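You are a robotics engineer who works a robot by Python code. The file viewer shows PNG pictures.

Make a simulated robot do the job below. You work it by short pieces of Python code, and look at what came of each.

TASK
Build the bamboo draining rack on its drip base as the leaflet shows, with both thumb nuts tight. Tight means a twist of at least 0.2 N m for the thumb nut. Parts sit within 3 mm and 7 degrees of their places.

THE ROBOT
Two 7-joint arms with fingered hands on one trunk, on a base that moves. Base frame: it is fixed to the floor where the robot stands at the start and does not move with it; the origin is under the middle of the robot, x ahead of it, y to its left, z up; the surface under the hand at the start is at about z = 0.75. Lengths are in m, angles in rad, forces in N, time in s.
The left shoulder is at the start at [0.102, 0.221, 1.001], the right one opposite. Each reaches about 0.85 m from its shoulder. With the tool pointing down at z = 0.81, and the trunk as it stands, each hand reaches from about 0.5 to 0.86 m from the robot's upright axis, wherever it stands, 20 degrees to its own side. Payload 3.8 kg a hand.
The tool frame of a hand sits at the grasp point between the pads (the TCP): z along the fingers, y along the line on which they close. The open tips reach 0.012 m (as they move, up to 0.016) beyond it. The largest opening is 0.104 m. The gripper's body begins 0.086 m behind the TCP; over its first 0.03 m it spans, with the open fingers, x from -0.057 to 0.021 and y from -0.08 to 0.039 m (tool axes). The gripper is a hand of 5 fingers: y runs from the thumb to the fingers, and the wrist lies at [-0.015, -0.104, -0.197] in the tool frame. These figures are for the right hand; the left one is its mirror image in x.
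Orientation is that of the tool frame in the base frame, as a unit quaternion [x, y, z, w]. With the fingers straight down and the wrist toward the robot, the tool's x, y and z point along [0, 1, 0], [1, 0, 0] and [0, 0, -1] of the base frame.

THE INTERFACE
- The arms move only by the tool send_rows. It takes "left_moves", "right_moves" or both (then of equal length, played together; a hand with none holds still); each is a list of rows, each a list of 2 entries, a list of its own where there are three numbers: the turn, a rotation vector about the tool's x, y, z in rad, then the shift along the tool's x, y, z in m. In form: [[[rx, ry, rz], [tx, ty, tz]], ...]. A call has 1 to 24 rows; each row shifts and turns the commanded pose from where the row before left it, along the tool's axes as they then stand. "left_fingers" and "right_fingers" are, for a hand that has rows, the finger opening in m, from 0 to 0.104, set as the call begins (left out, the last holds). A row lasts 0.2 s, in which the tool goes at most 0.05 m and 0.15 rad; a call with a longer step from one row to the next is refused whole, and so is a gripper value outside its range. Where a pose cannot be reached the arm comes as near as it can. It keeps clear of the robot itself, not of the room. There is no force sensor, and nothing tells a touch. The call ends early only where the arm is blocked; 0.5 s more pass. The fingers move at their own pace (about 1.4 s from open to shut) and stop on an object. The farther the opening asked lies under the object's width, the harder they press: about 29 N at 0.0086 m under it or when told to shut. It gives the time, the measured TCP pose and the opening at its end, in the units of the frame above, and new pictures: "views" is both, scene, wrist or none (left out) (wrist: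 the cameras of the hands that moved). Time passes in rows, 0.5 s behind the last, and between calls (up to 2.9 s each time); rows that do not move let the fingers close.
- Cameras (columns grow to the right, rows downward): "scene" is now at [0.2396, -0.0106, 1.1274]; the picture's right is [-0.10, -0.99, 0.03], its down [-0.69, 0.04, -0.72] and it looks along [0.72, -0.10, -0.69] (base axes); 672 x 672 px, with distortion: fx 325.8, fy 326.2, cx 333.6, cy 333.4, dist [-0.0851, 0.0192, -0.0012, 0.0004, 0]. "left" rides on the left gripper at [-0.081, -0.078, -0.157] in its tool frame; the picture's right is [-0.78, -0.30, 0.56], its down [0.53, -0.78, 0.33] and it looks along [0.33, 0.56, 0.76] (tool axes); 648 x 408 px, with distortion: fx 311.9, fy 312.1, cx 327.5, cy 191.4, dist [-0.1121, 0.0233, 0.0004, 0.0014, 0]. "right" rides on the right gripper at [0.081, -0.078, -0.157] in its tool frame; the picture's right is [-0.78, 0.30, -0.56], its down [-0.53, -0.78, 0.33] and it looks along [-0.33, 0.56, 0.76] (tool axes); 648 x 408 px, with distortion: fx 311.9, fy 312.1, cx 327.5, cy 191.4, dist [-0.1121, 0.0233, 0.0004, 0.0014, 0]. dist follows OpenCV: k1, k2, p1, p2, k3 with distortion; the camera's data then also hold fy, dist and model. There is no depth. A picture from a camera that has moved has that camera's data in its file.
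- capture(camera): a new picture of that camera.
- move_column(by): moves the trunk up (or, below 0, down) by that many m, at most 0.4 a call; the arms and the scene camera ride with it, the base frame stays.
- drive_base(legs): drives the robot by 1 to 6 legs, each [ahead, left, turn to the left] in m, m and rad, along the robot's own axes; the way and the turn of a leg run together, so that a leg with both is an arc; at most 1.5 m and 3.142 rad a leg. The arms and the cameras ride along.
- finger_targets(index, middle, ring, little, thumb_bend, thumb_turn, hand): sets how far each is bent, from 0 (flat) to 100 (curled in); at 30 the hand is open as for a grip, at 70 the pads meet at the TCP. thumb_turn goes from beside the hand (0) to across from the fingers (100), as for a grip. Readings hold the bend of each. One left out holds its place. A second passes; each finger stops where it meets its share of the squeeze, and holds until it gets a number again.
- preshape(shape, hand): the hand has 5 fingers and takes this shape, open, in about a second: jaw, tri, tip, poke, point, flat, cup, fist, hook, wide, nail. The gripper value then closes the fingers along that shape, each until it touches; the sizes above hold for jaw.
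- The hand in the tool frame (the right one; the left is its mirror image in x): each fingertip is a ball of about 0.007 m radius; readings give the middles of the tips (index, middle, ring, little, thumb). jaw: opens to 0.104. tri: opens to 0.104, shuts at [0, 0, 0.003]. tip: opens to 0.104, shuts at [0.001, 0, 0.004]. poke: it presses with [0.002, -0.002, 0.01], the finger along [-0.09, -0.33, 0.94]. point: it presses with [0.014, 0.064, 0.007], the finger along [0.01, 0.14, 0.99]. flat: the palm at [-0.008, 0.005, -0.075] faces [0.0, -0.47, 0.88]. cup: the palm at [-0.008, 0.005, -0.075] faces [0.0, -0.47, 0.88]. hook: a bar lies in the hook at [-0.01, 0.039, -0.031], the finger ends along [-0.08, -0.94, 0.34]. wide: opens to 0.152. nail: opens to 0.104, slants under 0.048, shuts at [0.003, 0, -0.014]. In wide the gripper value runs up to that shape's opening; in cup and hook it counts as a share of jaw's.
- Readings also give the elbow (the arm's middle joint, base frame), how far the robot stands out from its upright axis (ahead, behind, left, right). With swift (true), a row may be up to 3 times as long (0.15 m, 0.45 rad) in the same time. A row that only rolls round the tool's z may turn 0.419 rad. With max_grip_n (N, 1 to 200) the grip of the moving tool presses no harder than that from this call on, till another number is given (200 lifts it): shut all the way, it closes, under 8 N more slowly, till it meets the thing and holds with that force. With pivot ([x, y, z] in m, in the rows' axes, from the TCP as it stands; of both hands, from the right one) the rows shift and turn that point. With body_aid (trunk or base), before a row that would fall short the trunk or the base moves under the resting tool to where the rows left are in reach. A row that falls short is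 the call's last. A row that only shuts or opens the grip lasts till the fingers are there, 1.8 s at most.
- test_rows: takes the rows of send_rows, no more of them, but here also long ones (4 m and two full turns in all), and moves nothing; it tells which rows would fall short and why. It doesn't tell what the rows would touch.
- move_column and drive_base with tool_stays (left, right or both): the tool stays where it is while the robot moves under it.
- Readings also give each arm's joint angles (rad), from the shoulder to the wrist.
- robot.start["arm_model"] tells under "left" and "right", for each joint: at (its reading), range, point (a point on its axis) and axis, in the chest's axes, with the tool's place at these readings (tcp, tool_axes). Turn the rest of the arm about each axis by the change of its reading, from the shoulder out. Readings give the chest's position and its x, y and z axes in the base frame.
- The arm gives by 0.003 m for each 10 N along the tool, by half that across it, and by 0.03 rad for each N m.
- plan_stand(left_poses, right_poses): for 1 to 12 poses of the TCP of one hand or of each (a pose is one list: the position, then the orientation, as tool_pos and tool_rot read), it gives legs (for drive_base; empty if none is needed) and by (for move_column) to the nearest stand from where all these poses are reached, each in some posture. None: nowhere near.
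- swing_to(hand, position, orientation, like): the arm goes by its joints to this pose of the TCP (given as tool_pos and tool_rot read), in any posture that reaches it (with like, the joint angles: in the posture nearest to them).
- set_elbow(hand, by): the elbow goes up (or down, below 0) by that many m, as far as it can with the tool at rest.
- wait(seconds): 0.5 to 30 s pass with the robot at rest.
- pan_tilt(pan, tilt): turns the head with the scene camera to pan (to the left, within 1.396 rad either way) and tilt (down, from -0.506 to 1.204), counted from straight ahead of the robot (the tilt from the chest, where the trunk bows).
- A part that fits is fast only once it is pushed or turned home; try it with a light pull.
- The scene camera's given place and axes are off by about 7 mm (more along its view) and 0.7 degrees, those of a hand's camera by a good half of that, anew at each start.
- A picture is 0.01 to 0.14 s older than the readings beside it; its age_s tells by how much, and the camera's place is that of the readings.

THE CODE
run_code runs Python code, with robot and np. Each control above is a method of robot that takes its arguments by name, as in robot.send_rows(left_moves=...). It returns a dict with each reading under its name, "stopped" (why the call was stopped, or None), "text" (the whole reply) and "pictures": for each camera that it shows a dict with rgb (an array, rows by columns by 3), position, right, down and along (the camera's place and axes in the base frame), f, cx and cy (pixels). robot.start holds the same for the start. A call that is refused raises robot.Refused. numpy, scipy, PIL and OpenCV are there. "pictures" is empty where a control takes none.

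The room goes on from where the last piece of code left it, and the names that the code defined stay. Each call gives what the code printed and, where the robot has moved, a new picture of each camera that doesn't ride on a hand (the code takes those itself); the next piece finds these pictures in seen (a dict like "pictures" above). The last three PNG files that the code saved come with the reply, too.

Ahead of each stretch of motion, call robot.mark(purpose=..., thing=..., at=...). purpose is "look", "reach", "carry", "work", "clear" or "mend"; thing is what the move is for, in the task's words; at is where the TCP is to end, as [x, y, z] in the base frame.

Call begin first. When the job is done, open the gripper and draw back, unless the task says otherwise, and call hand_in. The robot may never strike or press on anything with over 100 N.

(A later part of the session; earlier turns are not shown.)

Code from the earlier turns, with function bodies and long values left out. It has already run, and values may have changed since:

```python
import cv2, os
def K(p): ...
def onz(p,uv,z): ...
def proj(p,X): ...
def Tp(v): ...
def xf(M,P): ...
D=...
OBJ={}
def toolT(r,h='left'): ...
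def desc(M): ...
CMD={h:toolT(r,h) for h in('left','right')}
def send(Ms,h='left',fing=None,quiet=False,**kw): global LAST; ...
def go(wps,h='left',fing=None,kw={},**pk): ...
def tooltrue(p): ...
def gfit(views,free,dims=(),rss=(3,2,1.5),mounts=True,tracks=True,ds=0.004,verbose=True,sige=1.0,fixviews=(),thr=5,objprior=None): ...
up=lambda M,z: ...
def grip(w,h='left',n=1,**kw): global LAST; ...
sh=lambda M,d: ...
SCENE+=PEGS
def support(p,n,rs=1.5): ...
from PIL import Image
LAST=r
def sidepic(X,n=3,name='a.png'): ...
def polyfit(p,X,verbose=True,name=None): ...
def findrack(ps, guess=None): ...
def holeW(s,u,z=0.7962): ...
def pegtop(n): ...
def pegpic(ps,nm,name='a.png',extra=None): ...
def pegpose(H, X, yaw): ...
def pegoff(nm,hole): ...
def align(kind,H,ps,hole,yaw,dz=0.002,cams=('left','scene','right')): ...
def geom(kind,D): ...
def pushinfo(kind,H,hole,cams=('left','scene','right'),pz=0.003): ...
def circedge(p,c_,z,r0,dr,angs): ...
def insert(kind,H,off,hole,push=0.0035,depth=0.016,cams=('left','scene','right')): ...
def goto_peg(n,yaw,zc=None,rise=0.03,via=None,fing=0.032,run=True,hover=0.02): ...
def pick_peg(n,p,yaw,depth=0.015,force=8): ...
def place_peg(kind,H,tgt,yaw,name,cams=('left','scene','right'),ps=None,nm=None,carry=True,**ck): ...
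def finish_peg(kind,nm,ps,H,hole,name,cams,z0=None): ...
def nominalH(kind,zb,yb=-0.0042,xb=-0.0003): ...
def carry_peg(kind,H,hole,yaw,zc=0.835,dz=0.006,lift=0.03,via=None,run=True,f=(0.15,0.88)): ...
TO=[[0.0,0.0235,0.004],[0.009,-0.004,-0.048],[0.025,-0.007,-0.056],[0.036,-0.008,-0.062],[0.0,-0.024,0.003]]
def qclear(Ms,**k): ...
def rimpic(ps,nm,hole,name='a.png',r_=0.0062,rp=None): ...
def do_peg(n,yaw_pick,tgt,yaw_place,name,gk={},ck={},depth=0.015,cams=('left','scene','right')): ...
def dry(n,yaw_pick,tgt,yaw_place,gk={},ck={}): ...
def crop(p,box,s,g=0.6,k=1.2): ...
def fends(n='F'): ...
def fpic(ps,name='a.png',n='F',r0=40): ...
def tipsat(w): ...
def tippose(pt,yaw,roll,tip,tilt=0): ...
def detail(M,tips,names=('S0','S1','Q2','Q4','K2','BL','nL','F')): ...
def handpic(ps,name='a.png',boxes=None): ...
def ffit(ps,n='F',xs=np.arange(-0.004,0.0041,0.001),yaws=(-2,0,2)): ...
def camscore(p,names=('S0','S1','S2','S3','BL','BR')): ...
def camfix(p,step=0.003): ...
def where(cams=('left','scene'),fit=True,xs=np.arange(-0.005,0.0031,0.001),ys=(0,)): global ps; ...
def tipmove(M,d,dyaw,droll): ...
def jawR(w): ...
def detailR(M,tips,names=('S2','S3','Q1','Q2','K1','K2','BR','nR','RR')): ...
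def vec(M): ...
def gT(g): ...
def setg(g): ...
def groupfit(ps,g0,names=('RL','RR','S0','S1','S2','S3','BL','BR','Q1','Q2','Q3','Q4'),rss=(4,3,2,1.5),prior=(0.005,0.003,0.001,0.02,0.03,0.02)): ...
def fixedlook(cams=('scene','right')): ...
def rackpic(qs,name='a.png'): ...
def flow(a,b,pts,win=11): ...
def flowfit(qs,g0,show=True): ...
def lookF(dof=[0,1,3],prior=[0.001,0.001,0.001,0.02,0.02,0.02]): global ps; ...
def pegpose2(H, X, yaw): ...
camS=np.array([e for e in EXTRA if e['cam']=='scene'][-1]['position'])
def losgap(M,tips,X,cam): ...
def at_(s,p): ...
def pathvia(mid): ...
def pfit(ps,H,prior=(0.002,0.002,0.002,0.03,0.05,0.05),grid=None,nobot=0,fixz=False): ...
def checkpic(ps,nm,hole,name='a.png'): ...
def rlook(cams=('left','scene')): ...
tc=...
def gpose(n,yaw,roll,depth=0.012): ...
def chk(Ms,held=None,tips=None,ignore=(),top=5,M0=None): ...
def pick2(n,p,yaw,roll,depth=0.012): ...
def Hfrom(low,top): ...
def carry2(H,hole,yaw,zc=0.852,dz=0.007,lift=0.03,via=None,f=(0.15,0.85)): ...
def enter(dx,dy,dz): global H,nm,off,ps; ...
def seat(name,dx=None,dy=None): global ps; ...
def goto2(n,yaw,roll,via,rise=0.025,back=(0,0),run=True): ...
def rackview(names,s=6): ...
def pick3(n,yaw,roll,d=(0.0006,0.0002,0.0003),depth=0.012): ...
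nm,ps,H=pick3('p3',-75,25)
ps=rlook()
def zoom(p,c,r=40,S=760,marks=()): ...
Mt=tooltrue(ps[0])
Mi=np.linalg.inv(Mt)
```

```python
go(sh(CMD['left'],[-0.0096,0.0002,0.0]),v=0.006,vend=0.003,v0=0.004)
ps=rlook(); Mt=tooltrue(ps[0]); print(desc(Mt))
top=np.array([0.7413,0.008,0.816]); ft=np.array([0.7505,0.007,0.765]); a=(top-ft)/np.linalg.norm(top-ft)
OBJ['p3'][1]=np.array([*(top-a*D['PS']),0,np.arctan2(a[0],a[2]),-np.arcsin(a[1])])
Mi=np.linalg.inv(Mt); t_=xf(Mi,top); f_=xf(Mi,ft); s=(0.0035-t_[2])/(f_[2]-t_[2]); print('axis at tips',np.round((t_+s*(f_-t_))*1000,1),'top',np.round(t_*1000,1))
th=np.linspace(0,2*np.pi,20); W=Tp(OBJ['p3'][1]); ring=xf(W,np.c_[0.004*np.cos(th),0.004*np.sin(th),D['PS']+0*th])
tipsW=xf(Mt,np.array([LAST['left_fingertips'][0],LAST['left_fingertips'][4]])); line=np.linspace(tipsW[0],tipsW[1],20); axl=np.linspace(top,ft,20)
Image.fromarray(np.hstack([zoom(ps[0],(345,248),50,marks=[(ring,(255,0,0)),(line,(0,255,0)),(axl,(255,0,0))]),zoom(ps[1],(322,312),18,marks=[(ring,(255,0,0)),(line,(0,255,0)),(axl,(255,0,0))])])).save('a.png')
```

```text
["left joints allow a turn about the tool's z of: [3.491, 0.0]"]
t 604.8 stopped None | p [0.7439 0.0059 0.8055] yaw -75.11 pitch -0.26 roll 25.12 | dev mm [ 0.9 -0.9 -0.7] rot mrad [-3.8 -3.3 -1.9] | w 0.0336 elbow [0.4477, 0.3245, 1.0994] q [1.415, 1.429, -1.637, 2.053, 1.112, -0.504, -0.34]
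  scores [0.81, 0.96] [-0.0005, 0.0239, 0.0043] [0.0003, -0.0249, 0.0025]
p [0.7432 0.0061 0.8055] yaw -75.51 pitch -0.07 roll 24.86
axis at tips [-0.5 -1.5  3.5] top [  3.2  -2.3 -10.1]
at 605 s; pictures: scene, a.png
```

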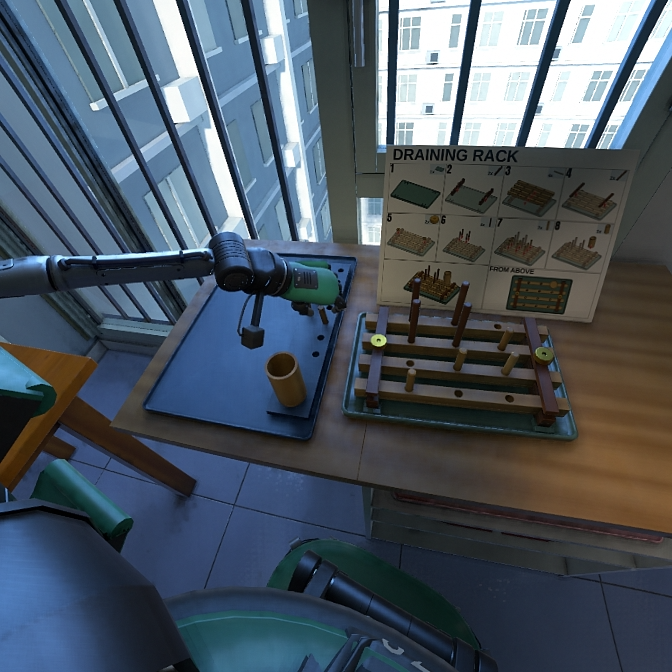

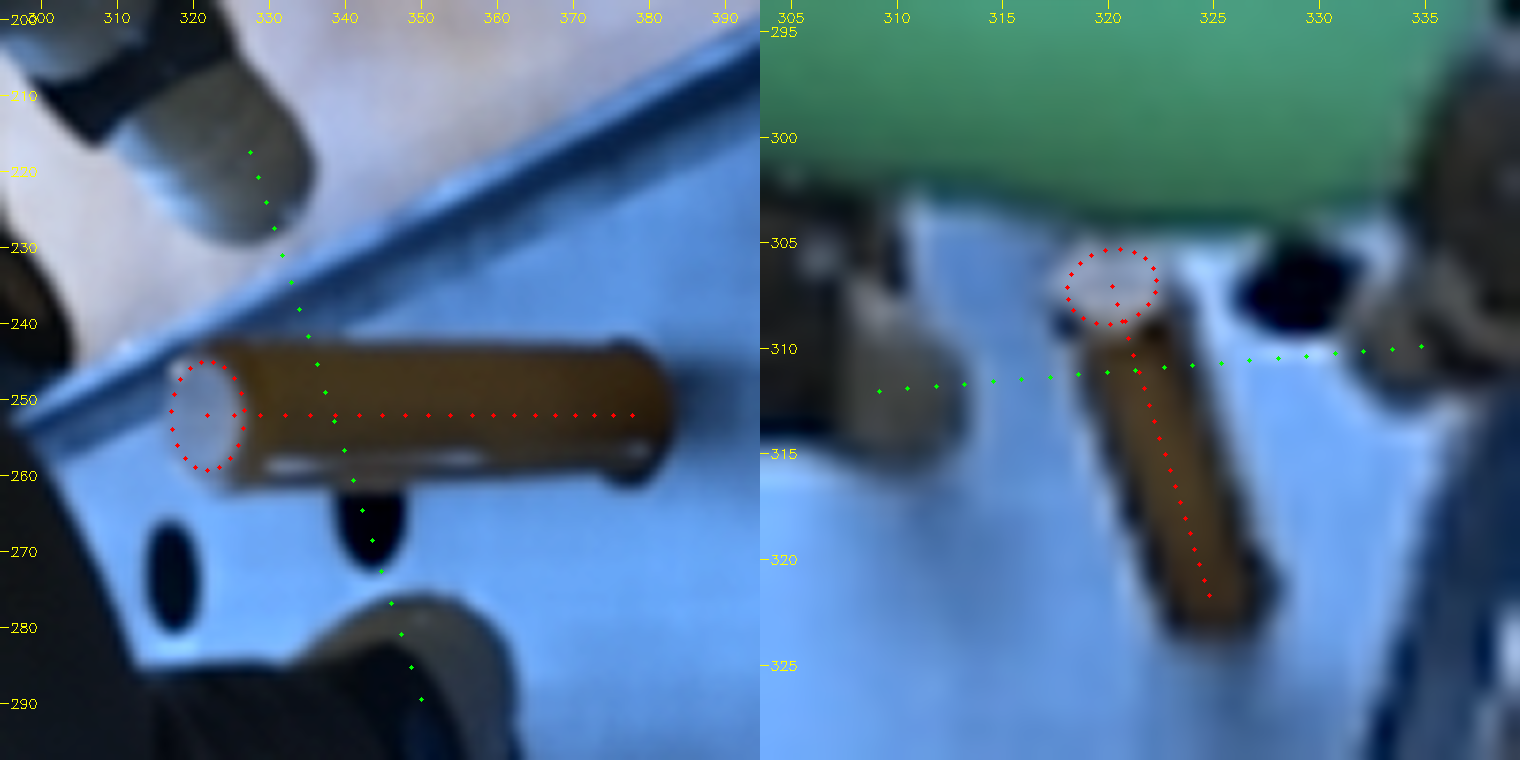

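```python
grip(0.0,max_grip_n=8); SCENE.remove('p3'); D['nobot']=1
ps=rlook(); H=np.linalg.inv(tooltrue(ps[0]))@Tp(OBJ['p3'][1]); print('  prior in-hand',np.round(H[:3,3]*1000,1))
nm,H=pfit(ps,H,prior=(0.002,0.002,0.001,0.03,0.04,0.04),nobot=1,fixz=True); pegpic(ps,nm)
```

```text
t 606.7 stopped None | p [0.7439 0.0057 0.8055] yaw -75.11 pitch -0.26 roll 25.12 | dev mm [ 0.9 -1.1 -0.7] rot mrad [-3.8 -3.3 -1.9] | w 0.0091 elbow [0.4454, 0.3269, 1.097] q [1.415, 1.428, -1.637, 2.053, 1.114, -0.504, -0.34]
[[-0.0011, 0.0086, 0.004], [0.0082, -0.0039, -0.0529], [0.0249, -0.0069, -0.0598], [0.0364, -0.0076, -0.066], [-0.0001, -0.012, 0.0025]]
  scores [0.81, 0.95] [-0.0011, 0.0086, 0.004] [-0.0001, -0.012, 0.0025]
  prior in-hand [-12.7   1.   48.9]
  tool p [0.7431 0.0057 0.8052] yaw -75.54 pitch -0.13 roll 24.83 | in hand low [-13.    0.2  48.8] top [  3.4  -1.9 -10.5] | tilt [-9.55  0.31] [(0.85, 54), (0.79, 34)]
Traceback (most recent call last):
  File "code271", line 3, in <module>
    nm,H=pfit(ps,H,prior=(0.002,0.002,0.001,0.03,0.04,0.04),nobot=1,fixz=True); pegpic(ps,nm)
                                                                                ~~~~~~^^^^^^^
  File "code149", line 22, in pegpic
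    im=draw(p,objs_of({k:OBJ[k] for k in p['objs']}),D,crop=(x0,y0,x0+int(2*r),y0+int(2*r)),scale=640/int(2*r),gamma=0.6); ims.append(cv2.resize(im,(640,640)))
  File "code13", line 125, in draw
    im=zoom(p,None,crop,scale,gamma=gamma,gain=gain,step=20)
TypeError: zoom() got an unexpected keyword argument 'gamma'
at 607 s; pictures: scene
```

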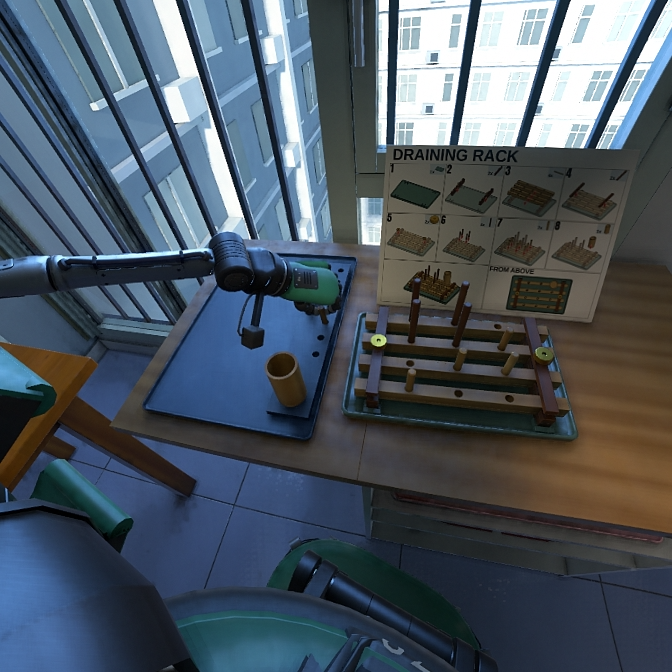

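```python
zoom2=zoom
import linecache
src=''.join(linecache.cache['code2'][2]); i=src.index('def zoom('); j=src.find('\ndef ',i+5); exec(src[i:j])
pegpic(ps,nm)
hole=holeW('S1',0.075)
for yaw in (-100,-110,-120,-125,-130,-140):
    F=pegpose2(H,hole+[0,0,-0.0155],yaw); q=qclear([F,up(F,0.03)],tips=TO,top=2); q2=qclear([F,up(F,0.03)],top=2); print(yaw,desc(F),[(float(a),b,c) for a,b,c,d in q[:2]],[(float(a),b,c) for a,b,c,d in q2[:2]])
Ms,o,ok=carry2(H,hole,-125,zc=0.85,via=[(0.665,-0.095,0.7)])
```

```text
-100 p [ 0.6497 -0.1622  0.8311] yaw -100.00 pitch 1.94 roll 15.50 [(12.6, 'Q4', 'f3'), (19.1, 'nL', 'th')] [(12.2, 'Q4', 'f3'), (23.9, 'S1', 'f0')]
-110 p [ 0.6495 -0.1621  0.8311] yaw -110.00 pitch 1.94 roll 15.50 [(13.8, 'Q4', 'f3'), (18.0, 'nL', 'th')] [(13.5, 'Q4', 'f3'), (23.9, 'S1', 'f0')]
-120 p [ 0.6493 -0.1619  0.8311] yaw -120.00 pitch 1.94 roll 15.50 [(16.0, 'Q4', 'f3'), (17.9, 'nL', 'th')] [(15.7, 'Q4', 'f3'), (21.3, 'K3', 'f0')]
-125 p [ 0.6492 -0.1618  0.8311] yaw -125.00 pitch 1.94 roll 15.50 [(17.3, 'Q4', 'f3'), (18.3, 'nL', 'th')] [(17.1, 'Q4', 'f3'), (19.3, 'K3', 'f0')]
-130 p [ 0.6492 -0.1616  0.8311] yaw -130.00 pitch 1.94 roll 15.50 [(17.6, 'K3', 'f0'), (18.8, 'Q4', 'f3')] [(17.2, 'K3', 'f0'), (18.7, 'Q4', 'f3')]
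-140 p [ 0.649  -0.1614  0.8311] yaw -140.00 pitch 1.94 roll 15.50 [(11.9, 'K3', 'f0'), (19.0, 'Q4', 'th')] [(13.6, 'K3', 'f0'), (21.2, 'Q4', 'th')]
  end p [ 0.6498 -0.1613  0.8531] yaw -125.00 pitch 1.94 roll 15.50
  clearance mm [(2.7, 'block', 'held', 0.0), (8.0, 'S1', 'held', 1.0), (23.4, 'Q4', 'f2', 1.0), (28.4, 'K3', 'f0', 1.0), (28.4, 'p4', 'th', 0.0), (30.3, 'nL', 'held', 0.52), (32.3, 'S2', 'held', 1.0)]
  11 rows; every row is in reach
at 607 s; pictures: scene, a.png
```

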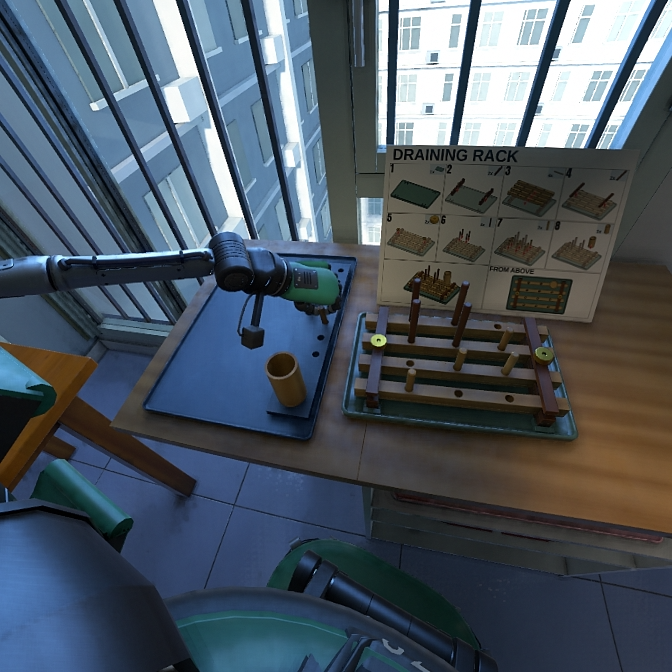

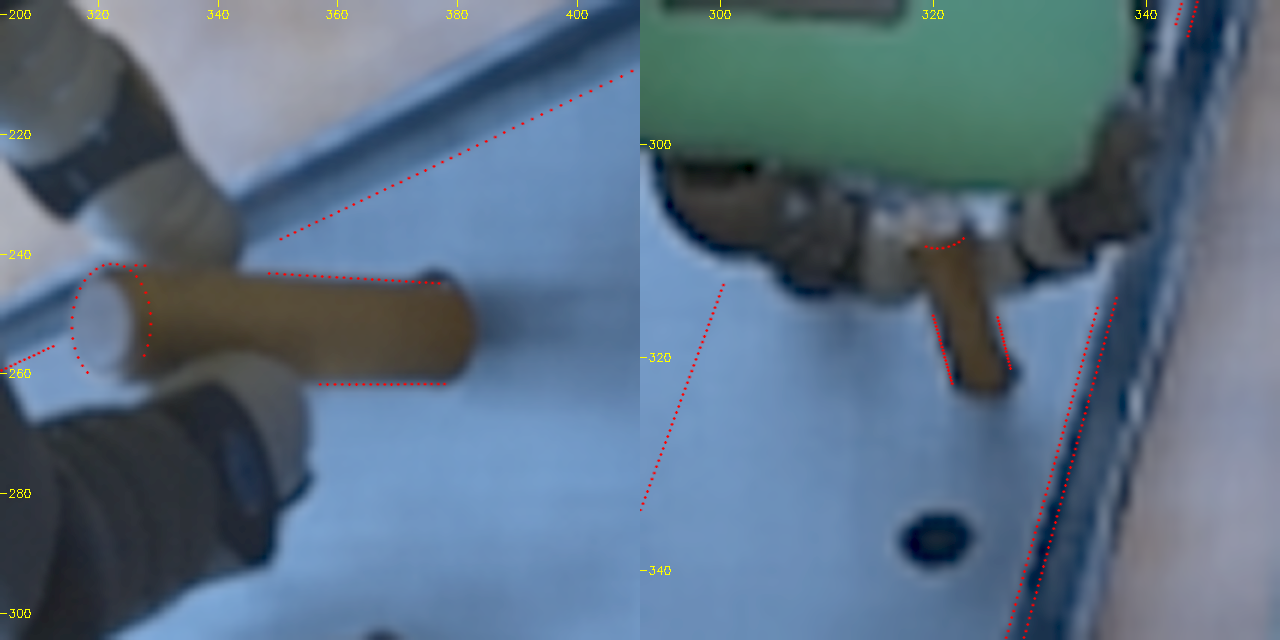

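```python
robot.mark(purpose='carry',thing='short peg',at=[float(hole[0]),float(hole[1]),0.831])
send(Ms); print(LAST['left_fingertips']); ps=rlook(); nm,H=pfit(ps,H,grid=(4,3,2,1.5)); off=pegoff(nm,hole); checkpic(ps,nm,hole)
```

```text
["left joints allow a turn about the tool's z of: [2.618, -2.618]"]
t 609.6 stopped None | p [ 0.6507 -0.1604  0.8527] yaw -124.93 pitch 1.56 roll 15.67 | dev mm [ 0.9  0.9 -0.4] rot mrad [-7.1  1.4  1.1] | w 0.0084 elbow [0.5412, 0.2409, 1.0888] q [1.56, 0.998, -1.569, 1.929, 1.868, -0.935, -1.208]
[[-0.0011, 0.0086, 0.004], [0.0078, -0.0025, -0.0583], [0.024, -0.0051, -0.0647], [0.0368, -0.0064, -0.0699], [-0.0001, -0.012, 0.0025]]
  scores [0.82, 0.94] [-0.0011, 0.0086, 0.004] [-0.0001, -0.012, 0.0025]
  tool p [ 0.6495 -0.1604  0.8524] yaw -125.02 pitch 1.35 roll 15.58 | in hand low [-13.9  -0.4  48.5] top [  3.2  -1.9 -10.5] | tilt [0.44 0.28] [(0.7, 76), (0.86, 56)]
   lower end - hole mm [-0.42  1.95  5.7 ]
at 610 s; pictures: scene, a.png
```

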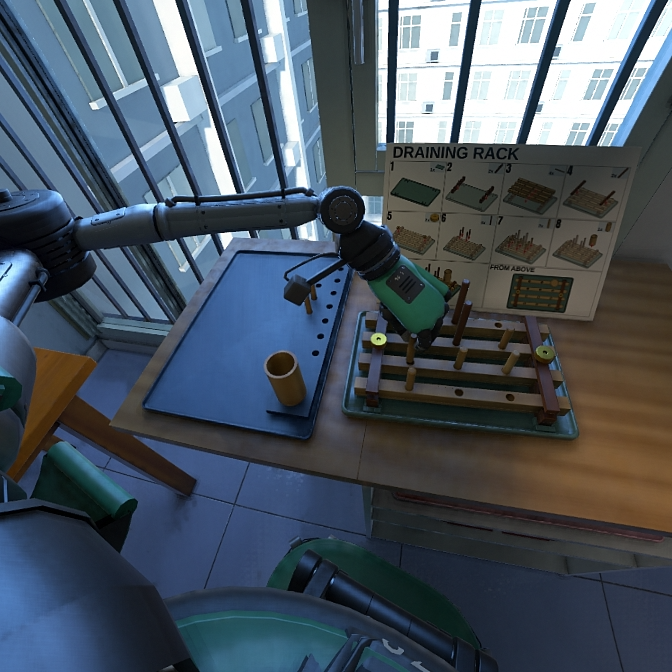

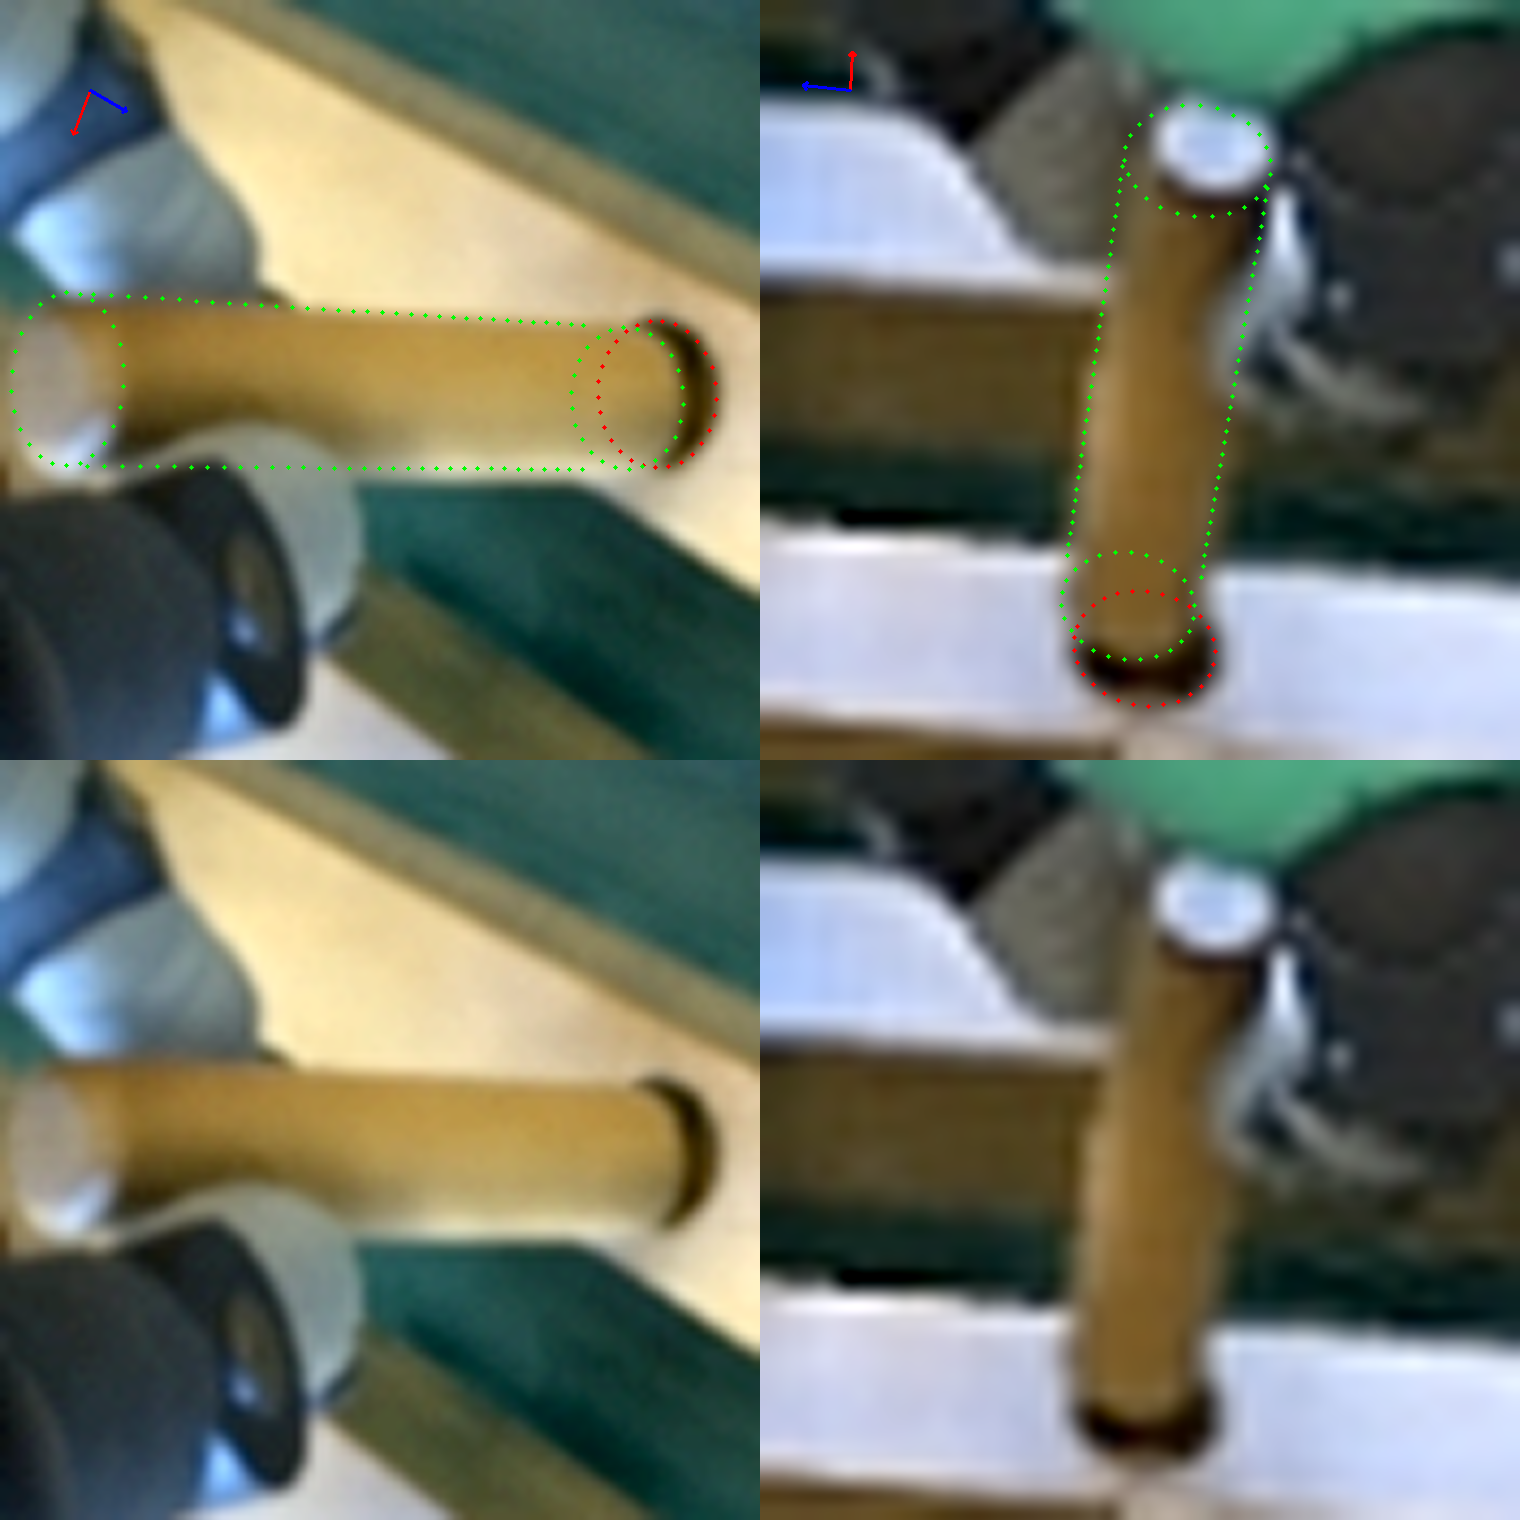

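```python
enter(0.0,-0.0014,-0.0108)
```

```text
["left joints allow a turn about the tool's z of: [2.618, -2.618]"]
  scores [0.78, 0.94] [-0.0011, 0.0086, 0.004] [-0.0009, -0.0118, 0.0022]
  tool p [ 0.6494 -0.162   0.8411] yaw -125.00 pitch 1.35 roll 15.52 | in hand low [-13.7  -0.4  48.6] top [  3.   -1.6 -10.6] | tilt [0.07 0.29] [(0.75, 59), (1.0, 38)]
   lower end - hole mm [-0.37  0.18 -5.51]
at 611 s; pictures: scene, a.png
```

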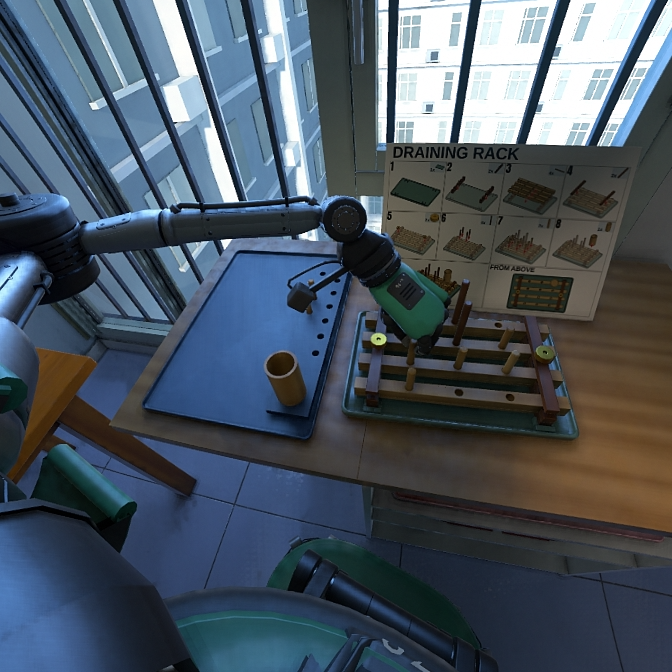

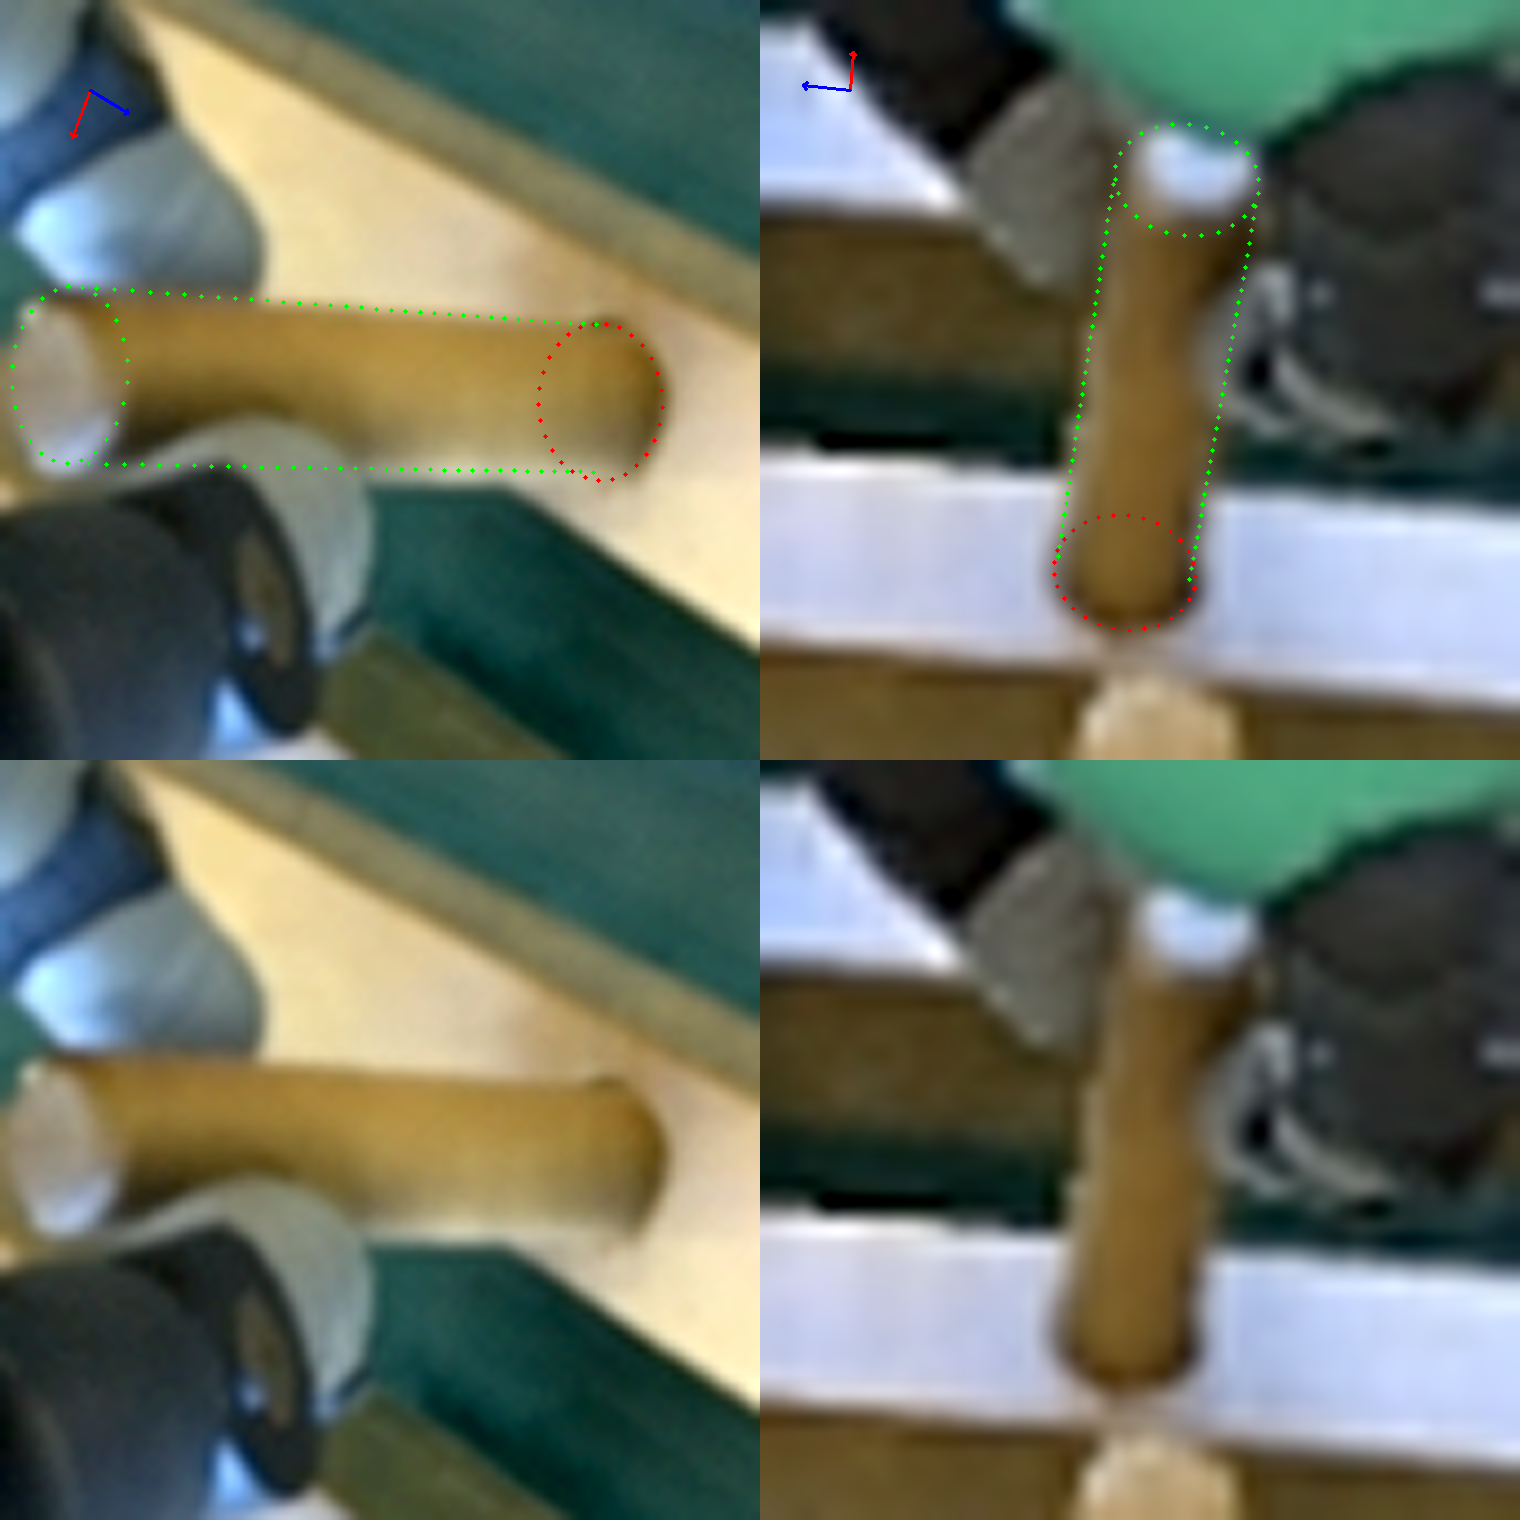

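```python
OBJ[nm][1][2]-=0.0006
seat('K5',0.0,0.0)
OBJ['K5'][1]=np.array([hole[0],hole[1],0.7815,0,0,0.])
Hn=nominalH('PS',0.0503,yb=-0.002,xb=-0.0006)
for tgt in [('S0',0.0),('S0',-0.075)]:
    for yaw in (-60,-75,-90,-105):
        F=pegpose2(Hn,holeW(*tgt)+[0,0,-0.0155],yaw); q=qclear([F,up(F,0.03)],tips=TO,top=2); print(tgt,yaw,[(float(a),b,c) for a,b,c,d in q[:2]],losgap(up(F,0.022),tc,holeW(*tgt),camS))
for n in('p4','p5'):
    for yaw in (-60,-75,-90,-105):
        G=gpose(n,yaw,0); q=qclear([up(G,0.03),G],tips=TO,ignore=(n,),top=2); print(n,yaw,[(float(a),b,c) for a,b,c,d in q[:2]])
```

```text
move mm [ 0.  0. -9.]
["left joints allow a turn about the tool's z of: [2.618, -2.618]"]
   [-0.0011, 0.0086, 0.004] [-0.0009, -0.0118, 0.0022]
t 613.2 stopped None | p [ 0.651  -0.162   0.8318] yaw -124.93 pitch 1.56 roll 15.67 | dev mm [ 1.2  0.7 -1.6] rot mrad [-7.1  1.4  1.1] | w 0.033 elbow [0.5428, 0.2364, 1.0818] q [1.522, 0.983, -1.581, 1.909, 1.843, -0.902, -1.223]
[[-0.0004, 0.0231, 0.0036], [0.0088, -0.004, -0.0477], [0.0246, -0.0085, -0.0569], [0.0372, -0.008, -0.0633], [0.0, -0.0247, 0.0028]]
  tool true p [ 0.6499 -0.1626  0.8319] yaw -124.71 pitch 1.41 roll 15.59
   K5 [ 0.6512 -0.1609  0.7801] [ 0.   -1.67 -0.88] support [(0.5, 84), (0.9, 52)]
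   top [ 0.6494 -0.1599  0.8416]
('S0', 0.0) -60 [(19.7, 'K4', 'f2'), (24.1, 'S0', 'f0')] (np.float64(-4.6), 'cam')
('S0', 0.0) -75 [(22.4, 'K4', 'f2'), (24.0, 'S0', 'f0')] (np.float64(2.0), 'cam')
('S0', 0.0) -90 [(24.0, 'S0', 'f0'), (25.1, 'K3', 'th')] (np.float64(20.2), 'th')
('S0', 0.0) -105 [(23.9, 'S0', 'f0'), (27.2, 'K3', 'th')] (np.float64(22.4), 'f0')
('S0', -0.075) -60 [(18.3, 'K2', 'f2'), (23.8, 'BR', 'f0')] (np.float64(15.9), 'th')
('S0', -0.075) -75 [(20.9, 'K2', 'f2'), (22.0, 'BR', 'f0')] (np.float64(8.8), 'cam')
('S0', -0.075) -90 [(21.5, 'BR', 'f0'), (23.9, 'S0', 'f0')] (np.float64(16.0), 'cam')
('S0', -0.075) -105 [(22.1, 'BR', 'f0'), (23.9, 'S0', 'f0')] (np.float64(22.9), 'th')
p4 -60 [(18.0, 'p5', 'f2'), (28.6, 'block', 'f0')]
p4 -75 [(19.2, 'p5', 'f2'), (28.6, 'block', 'f0')]
p4 -90 [(22.1, 'p5', 'f2'), (28.6, 'block', 'f0')]
p4 -105 [(24.5, 'p5', 'f2'), (28.6, 'block', 'f0')]
p5 -60 [(21.3, 'p4', 'th'), (28.6, 'block', 'f0')]
p5 -75 [(27.7, 'p4', 'th'), (28.6, 'block', 'f0')]
p5 -90 [(28.6, 'block', 'f0'), (33.2, 'p4', 'th')]
p5 -105 [(28.6, 'block', 'f0'), (29.1, 'p4', 'f0')]
at 613 s; pictures: scene, a.png
```

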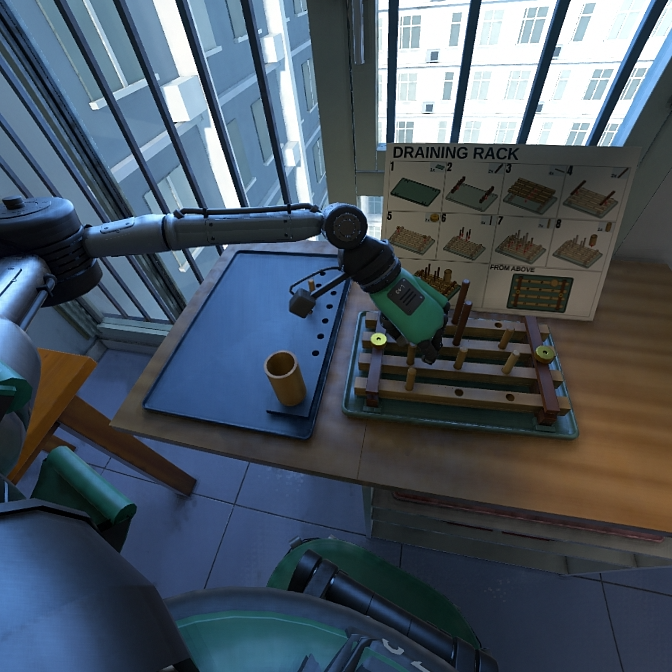

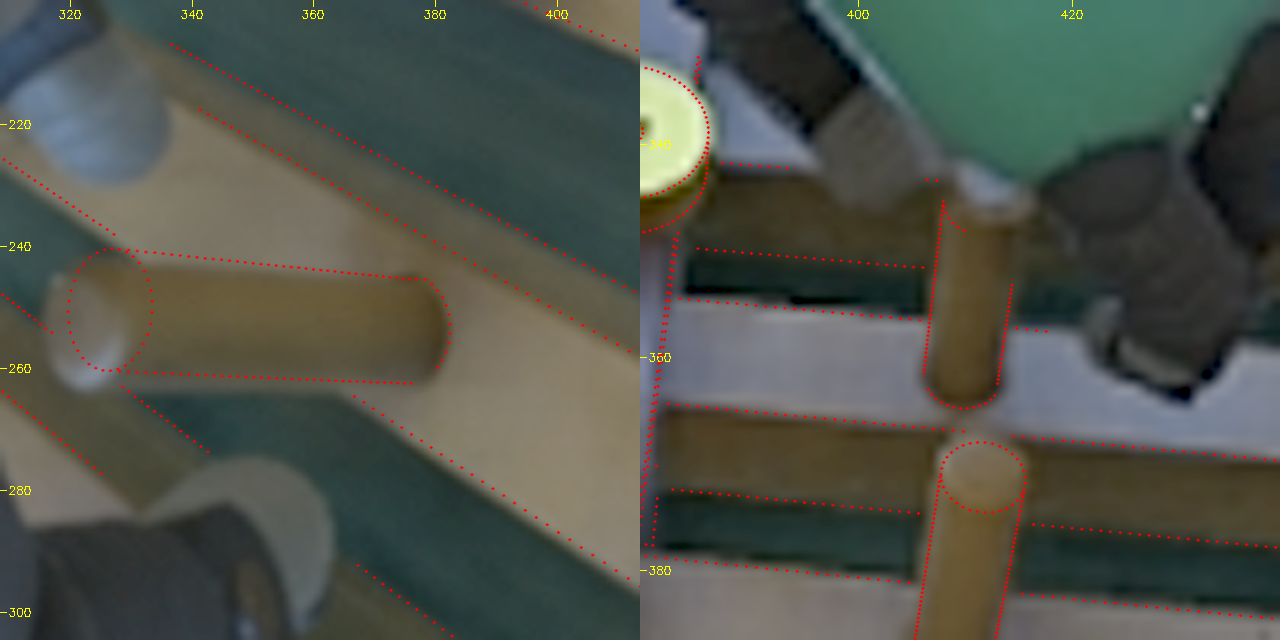

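```python
ps=goto2('p4',-90,0,[(0.662,-0.12,0.878,0.15),(0.75,0.02,0.862,0.9)],rise=0.03)
```

```text
clearance mm [(9.8, 'K5', 'th', 0.0), (16.5, 'Q4', 'f3', 0.0), (17.3, 'p4', 'f0', 1.0), (19.9, 'nL', 'th', 0.0), (21.6, 'K3', 'f0', 0.0)]
  10 rows; every row is in reach
  pick [(22.3, 'p5', 'f2'), (29.0, 'block', 'f0')]
["left joints allow a turn about the tool's z of: [2.094, -3.665]"]
t 615.8 stopped None | p [0.773  0.044  0.8353] yaw -90.00 pitch -0.34 roll 0.11 | dev mm [-0.1 -0.6 -0.4] rot mrad [-6. -2. -0.] | w 0.0328 elbow [0.4958, 0.2906, 1.094] q [1.527, 1.227, -1.55, 1.468, 2.142, -1.096, -1.241]
  scores [0.86, 0.96] [-0.0004, 0.0231, 0.0036] [0.0, -0.0247, 0.0028]
p [0.7729 0.0425 0.8339] yaw -90.24 pitch -0.64 roll 0.15 [0.7718 0.0448 0.8167] [ 0.     -0.0034 -0.1407] [(0.19, 90), (0.84, 90)]
at 616 s; pictures: scene, a.png
```

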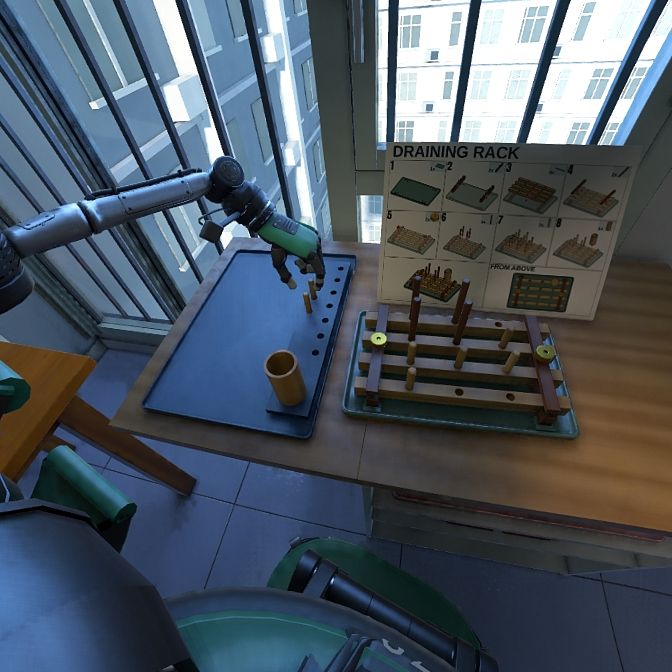

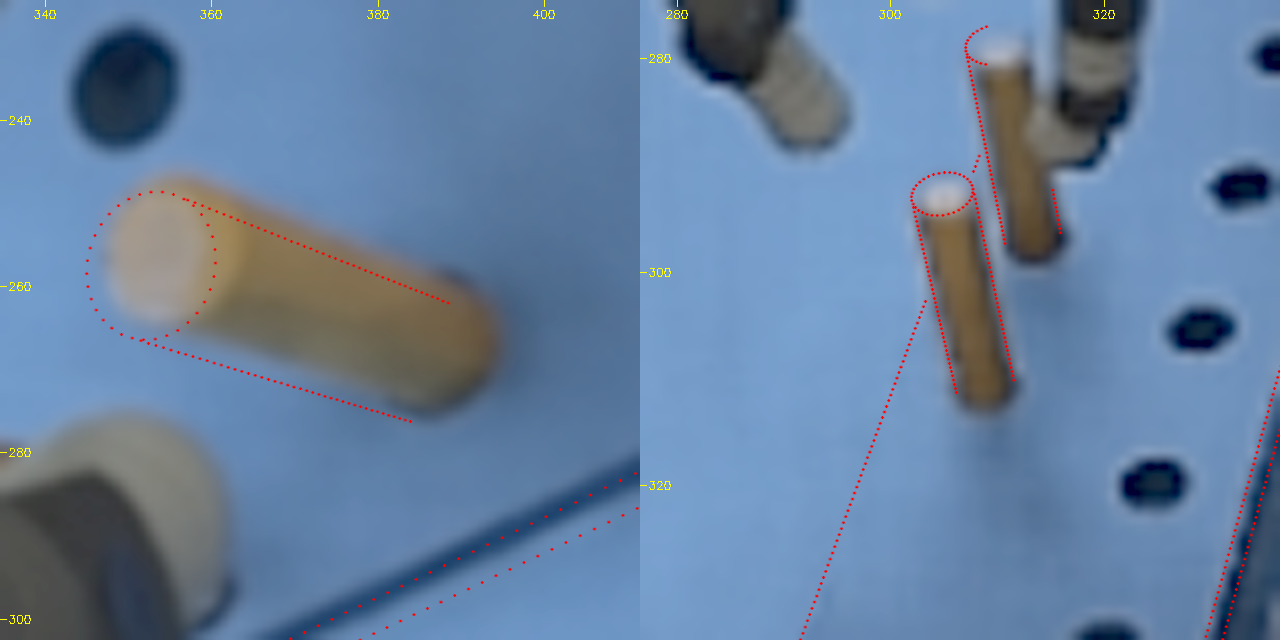

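```python
def toolray(p,uv,ztop):
    # point seen at uv, at world height ztop, expressed in the tool frame (tool height from the reading)
    Mt=tooltrue(p); zr=np.array(LAST['left_tool_pos'])[2] if 'left_tool_pos' in LAST else toolT(LAST,'left')[2,3]
    X=np.ravel(onz(p,np.array(uv,float),ztop+(Mt[2,3]-zr))); return xf(np.linalg.inv(Mt),X), X-Mt[:3,3]
for z in(0.816,0.8167,0.8174):
    t_,w_=toolray(ps[0],(353.2,256.3),z); print(z,np.round(t_*1000,1),np.round(w_*1000,1))
f_=toolray(ps[0],(387.5,266.8),0.766); print('foot',np.round(f_[0]*1000,1),np.round(f_[1]*1000,1))
Image.fromarray(np.hstack([zoom2(ps[0],(368,260),32),zoom2(ps[1],(306,298),20)])).save('a.png')
```

```text
0.816 [-1.3 -1.6 19.3] [ -1.2   1.3 -19.3]
0.8167 [-1.6 -1.9 18.6] [ -1.6   1.7 -18.6]
0.8174 [-1.9 -2.1 17.9] [ -1.9   2.  -17.9]
foot [-3.  -1.9 69.3] [ -2.8   1.1 -69.3]
at 616 s; pictures: a.png
```

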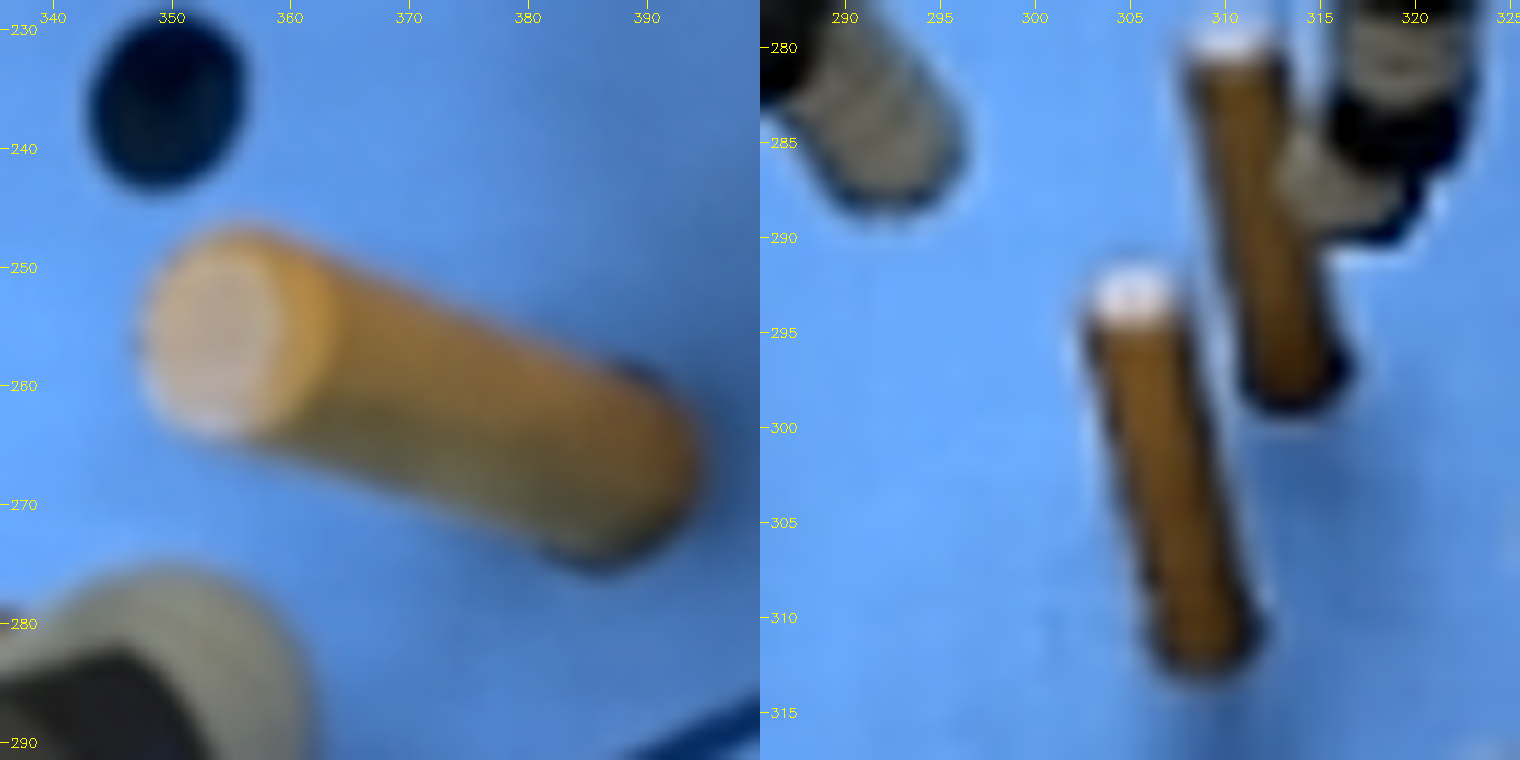

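```python
go(sh(CMD['left'],[-0.0014,0.0008,-0.030]),v=0.016,vend=0.004,v0=0.007)
ps=rlook()
def ringat(p,x,y,ztop):
    Mt=tooltrue(p); zr=toolT(LAST,'left')[2,3]; c=Mt[:3,3]+Mt[:3,:3]@np.array([x,y,0]); th=np.linspace(0,2*np.pi,20)
    return np.c_[c[0]+0.004*np.cos(th),c[1]+0.004*np.sin(th),ztop+Mt[2,3]-zr+0*th]
rg=ringat(ps[0],-0.0004,-0.0008,0.8167); print(proj(ps[0],rg).mean(0))
Image.fromarray(np.hstack([zoom2(ps[0],(345,258),32,marks=[(rg,(255,0,0))]),zoom2(ps[1],(306,298),20)])).save('a.png')
```

```text
["left joints allow a turn about the tool's z of: [2.094, -3.665]"]
t 616.8 stopped None | p [0.7728 0.0456 0.8028] yaw -90.00 pitch -0.34 roll 0.11 | dev mm [ 1.1  0.2 -2.9] rot mrad [-6. -2. -0.] | w 0.0328 elbow [0.4981, 0.2876, 1.0852] q [1.464, 1.211, -1.553, 1.442, 2.15, -1.047, -1.292]
  scores [0.89, 0.95] [-0.0004, 0.0231, 0.0036] [0.0, -0.0247, 0.0028]
[321.5642 245.5216]
at 617 s; pictures: scene, a.png
```

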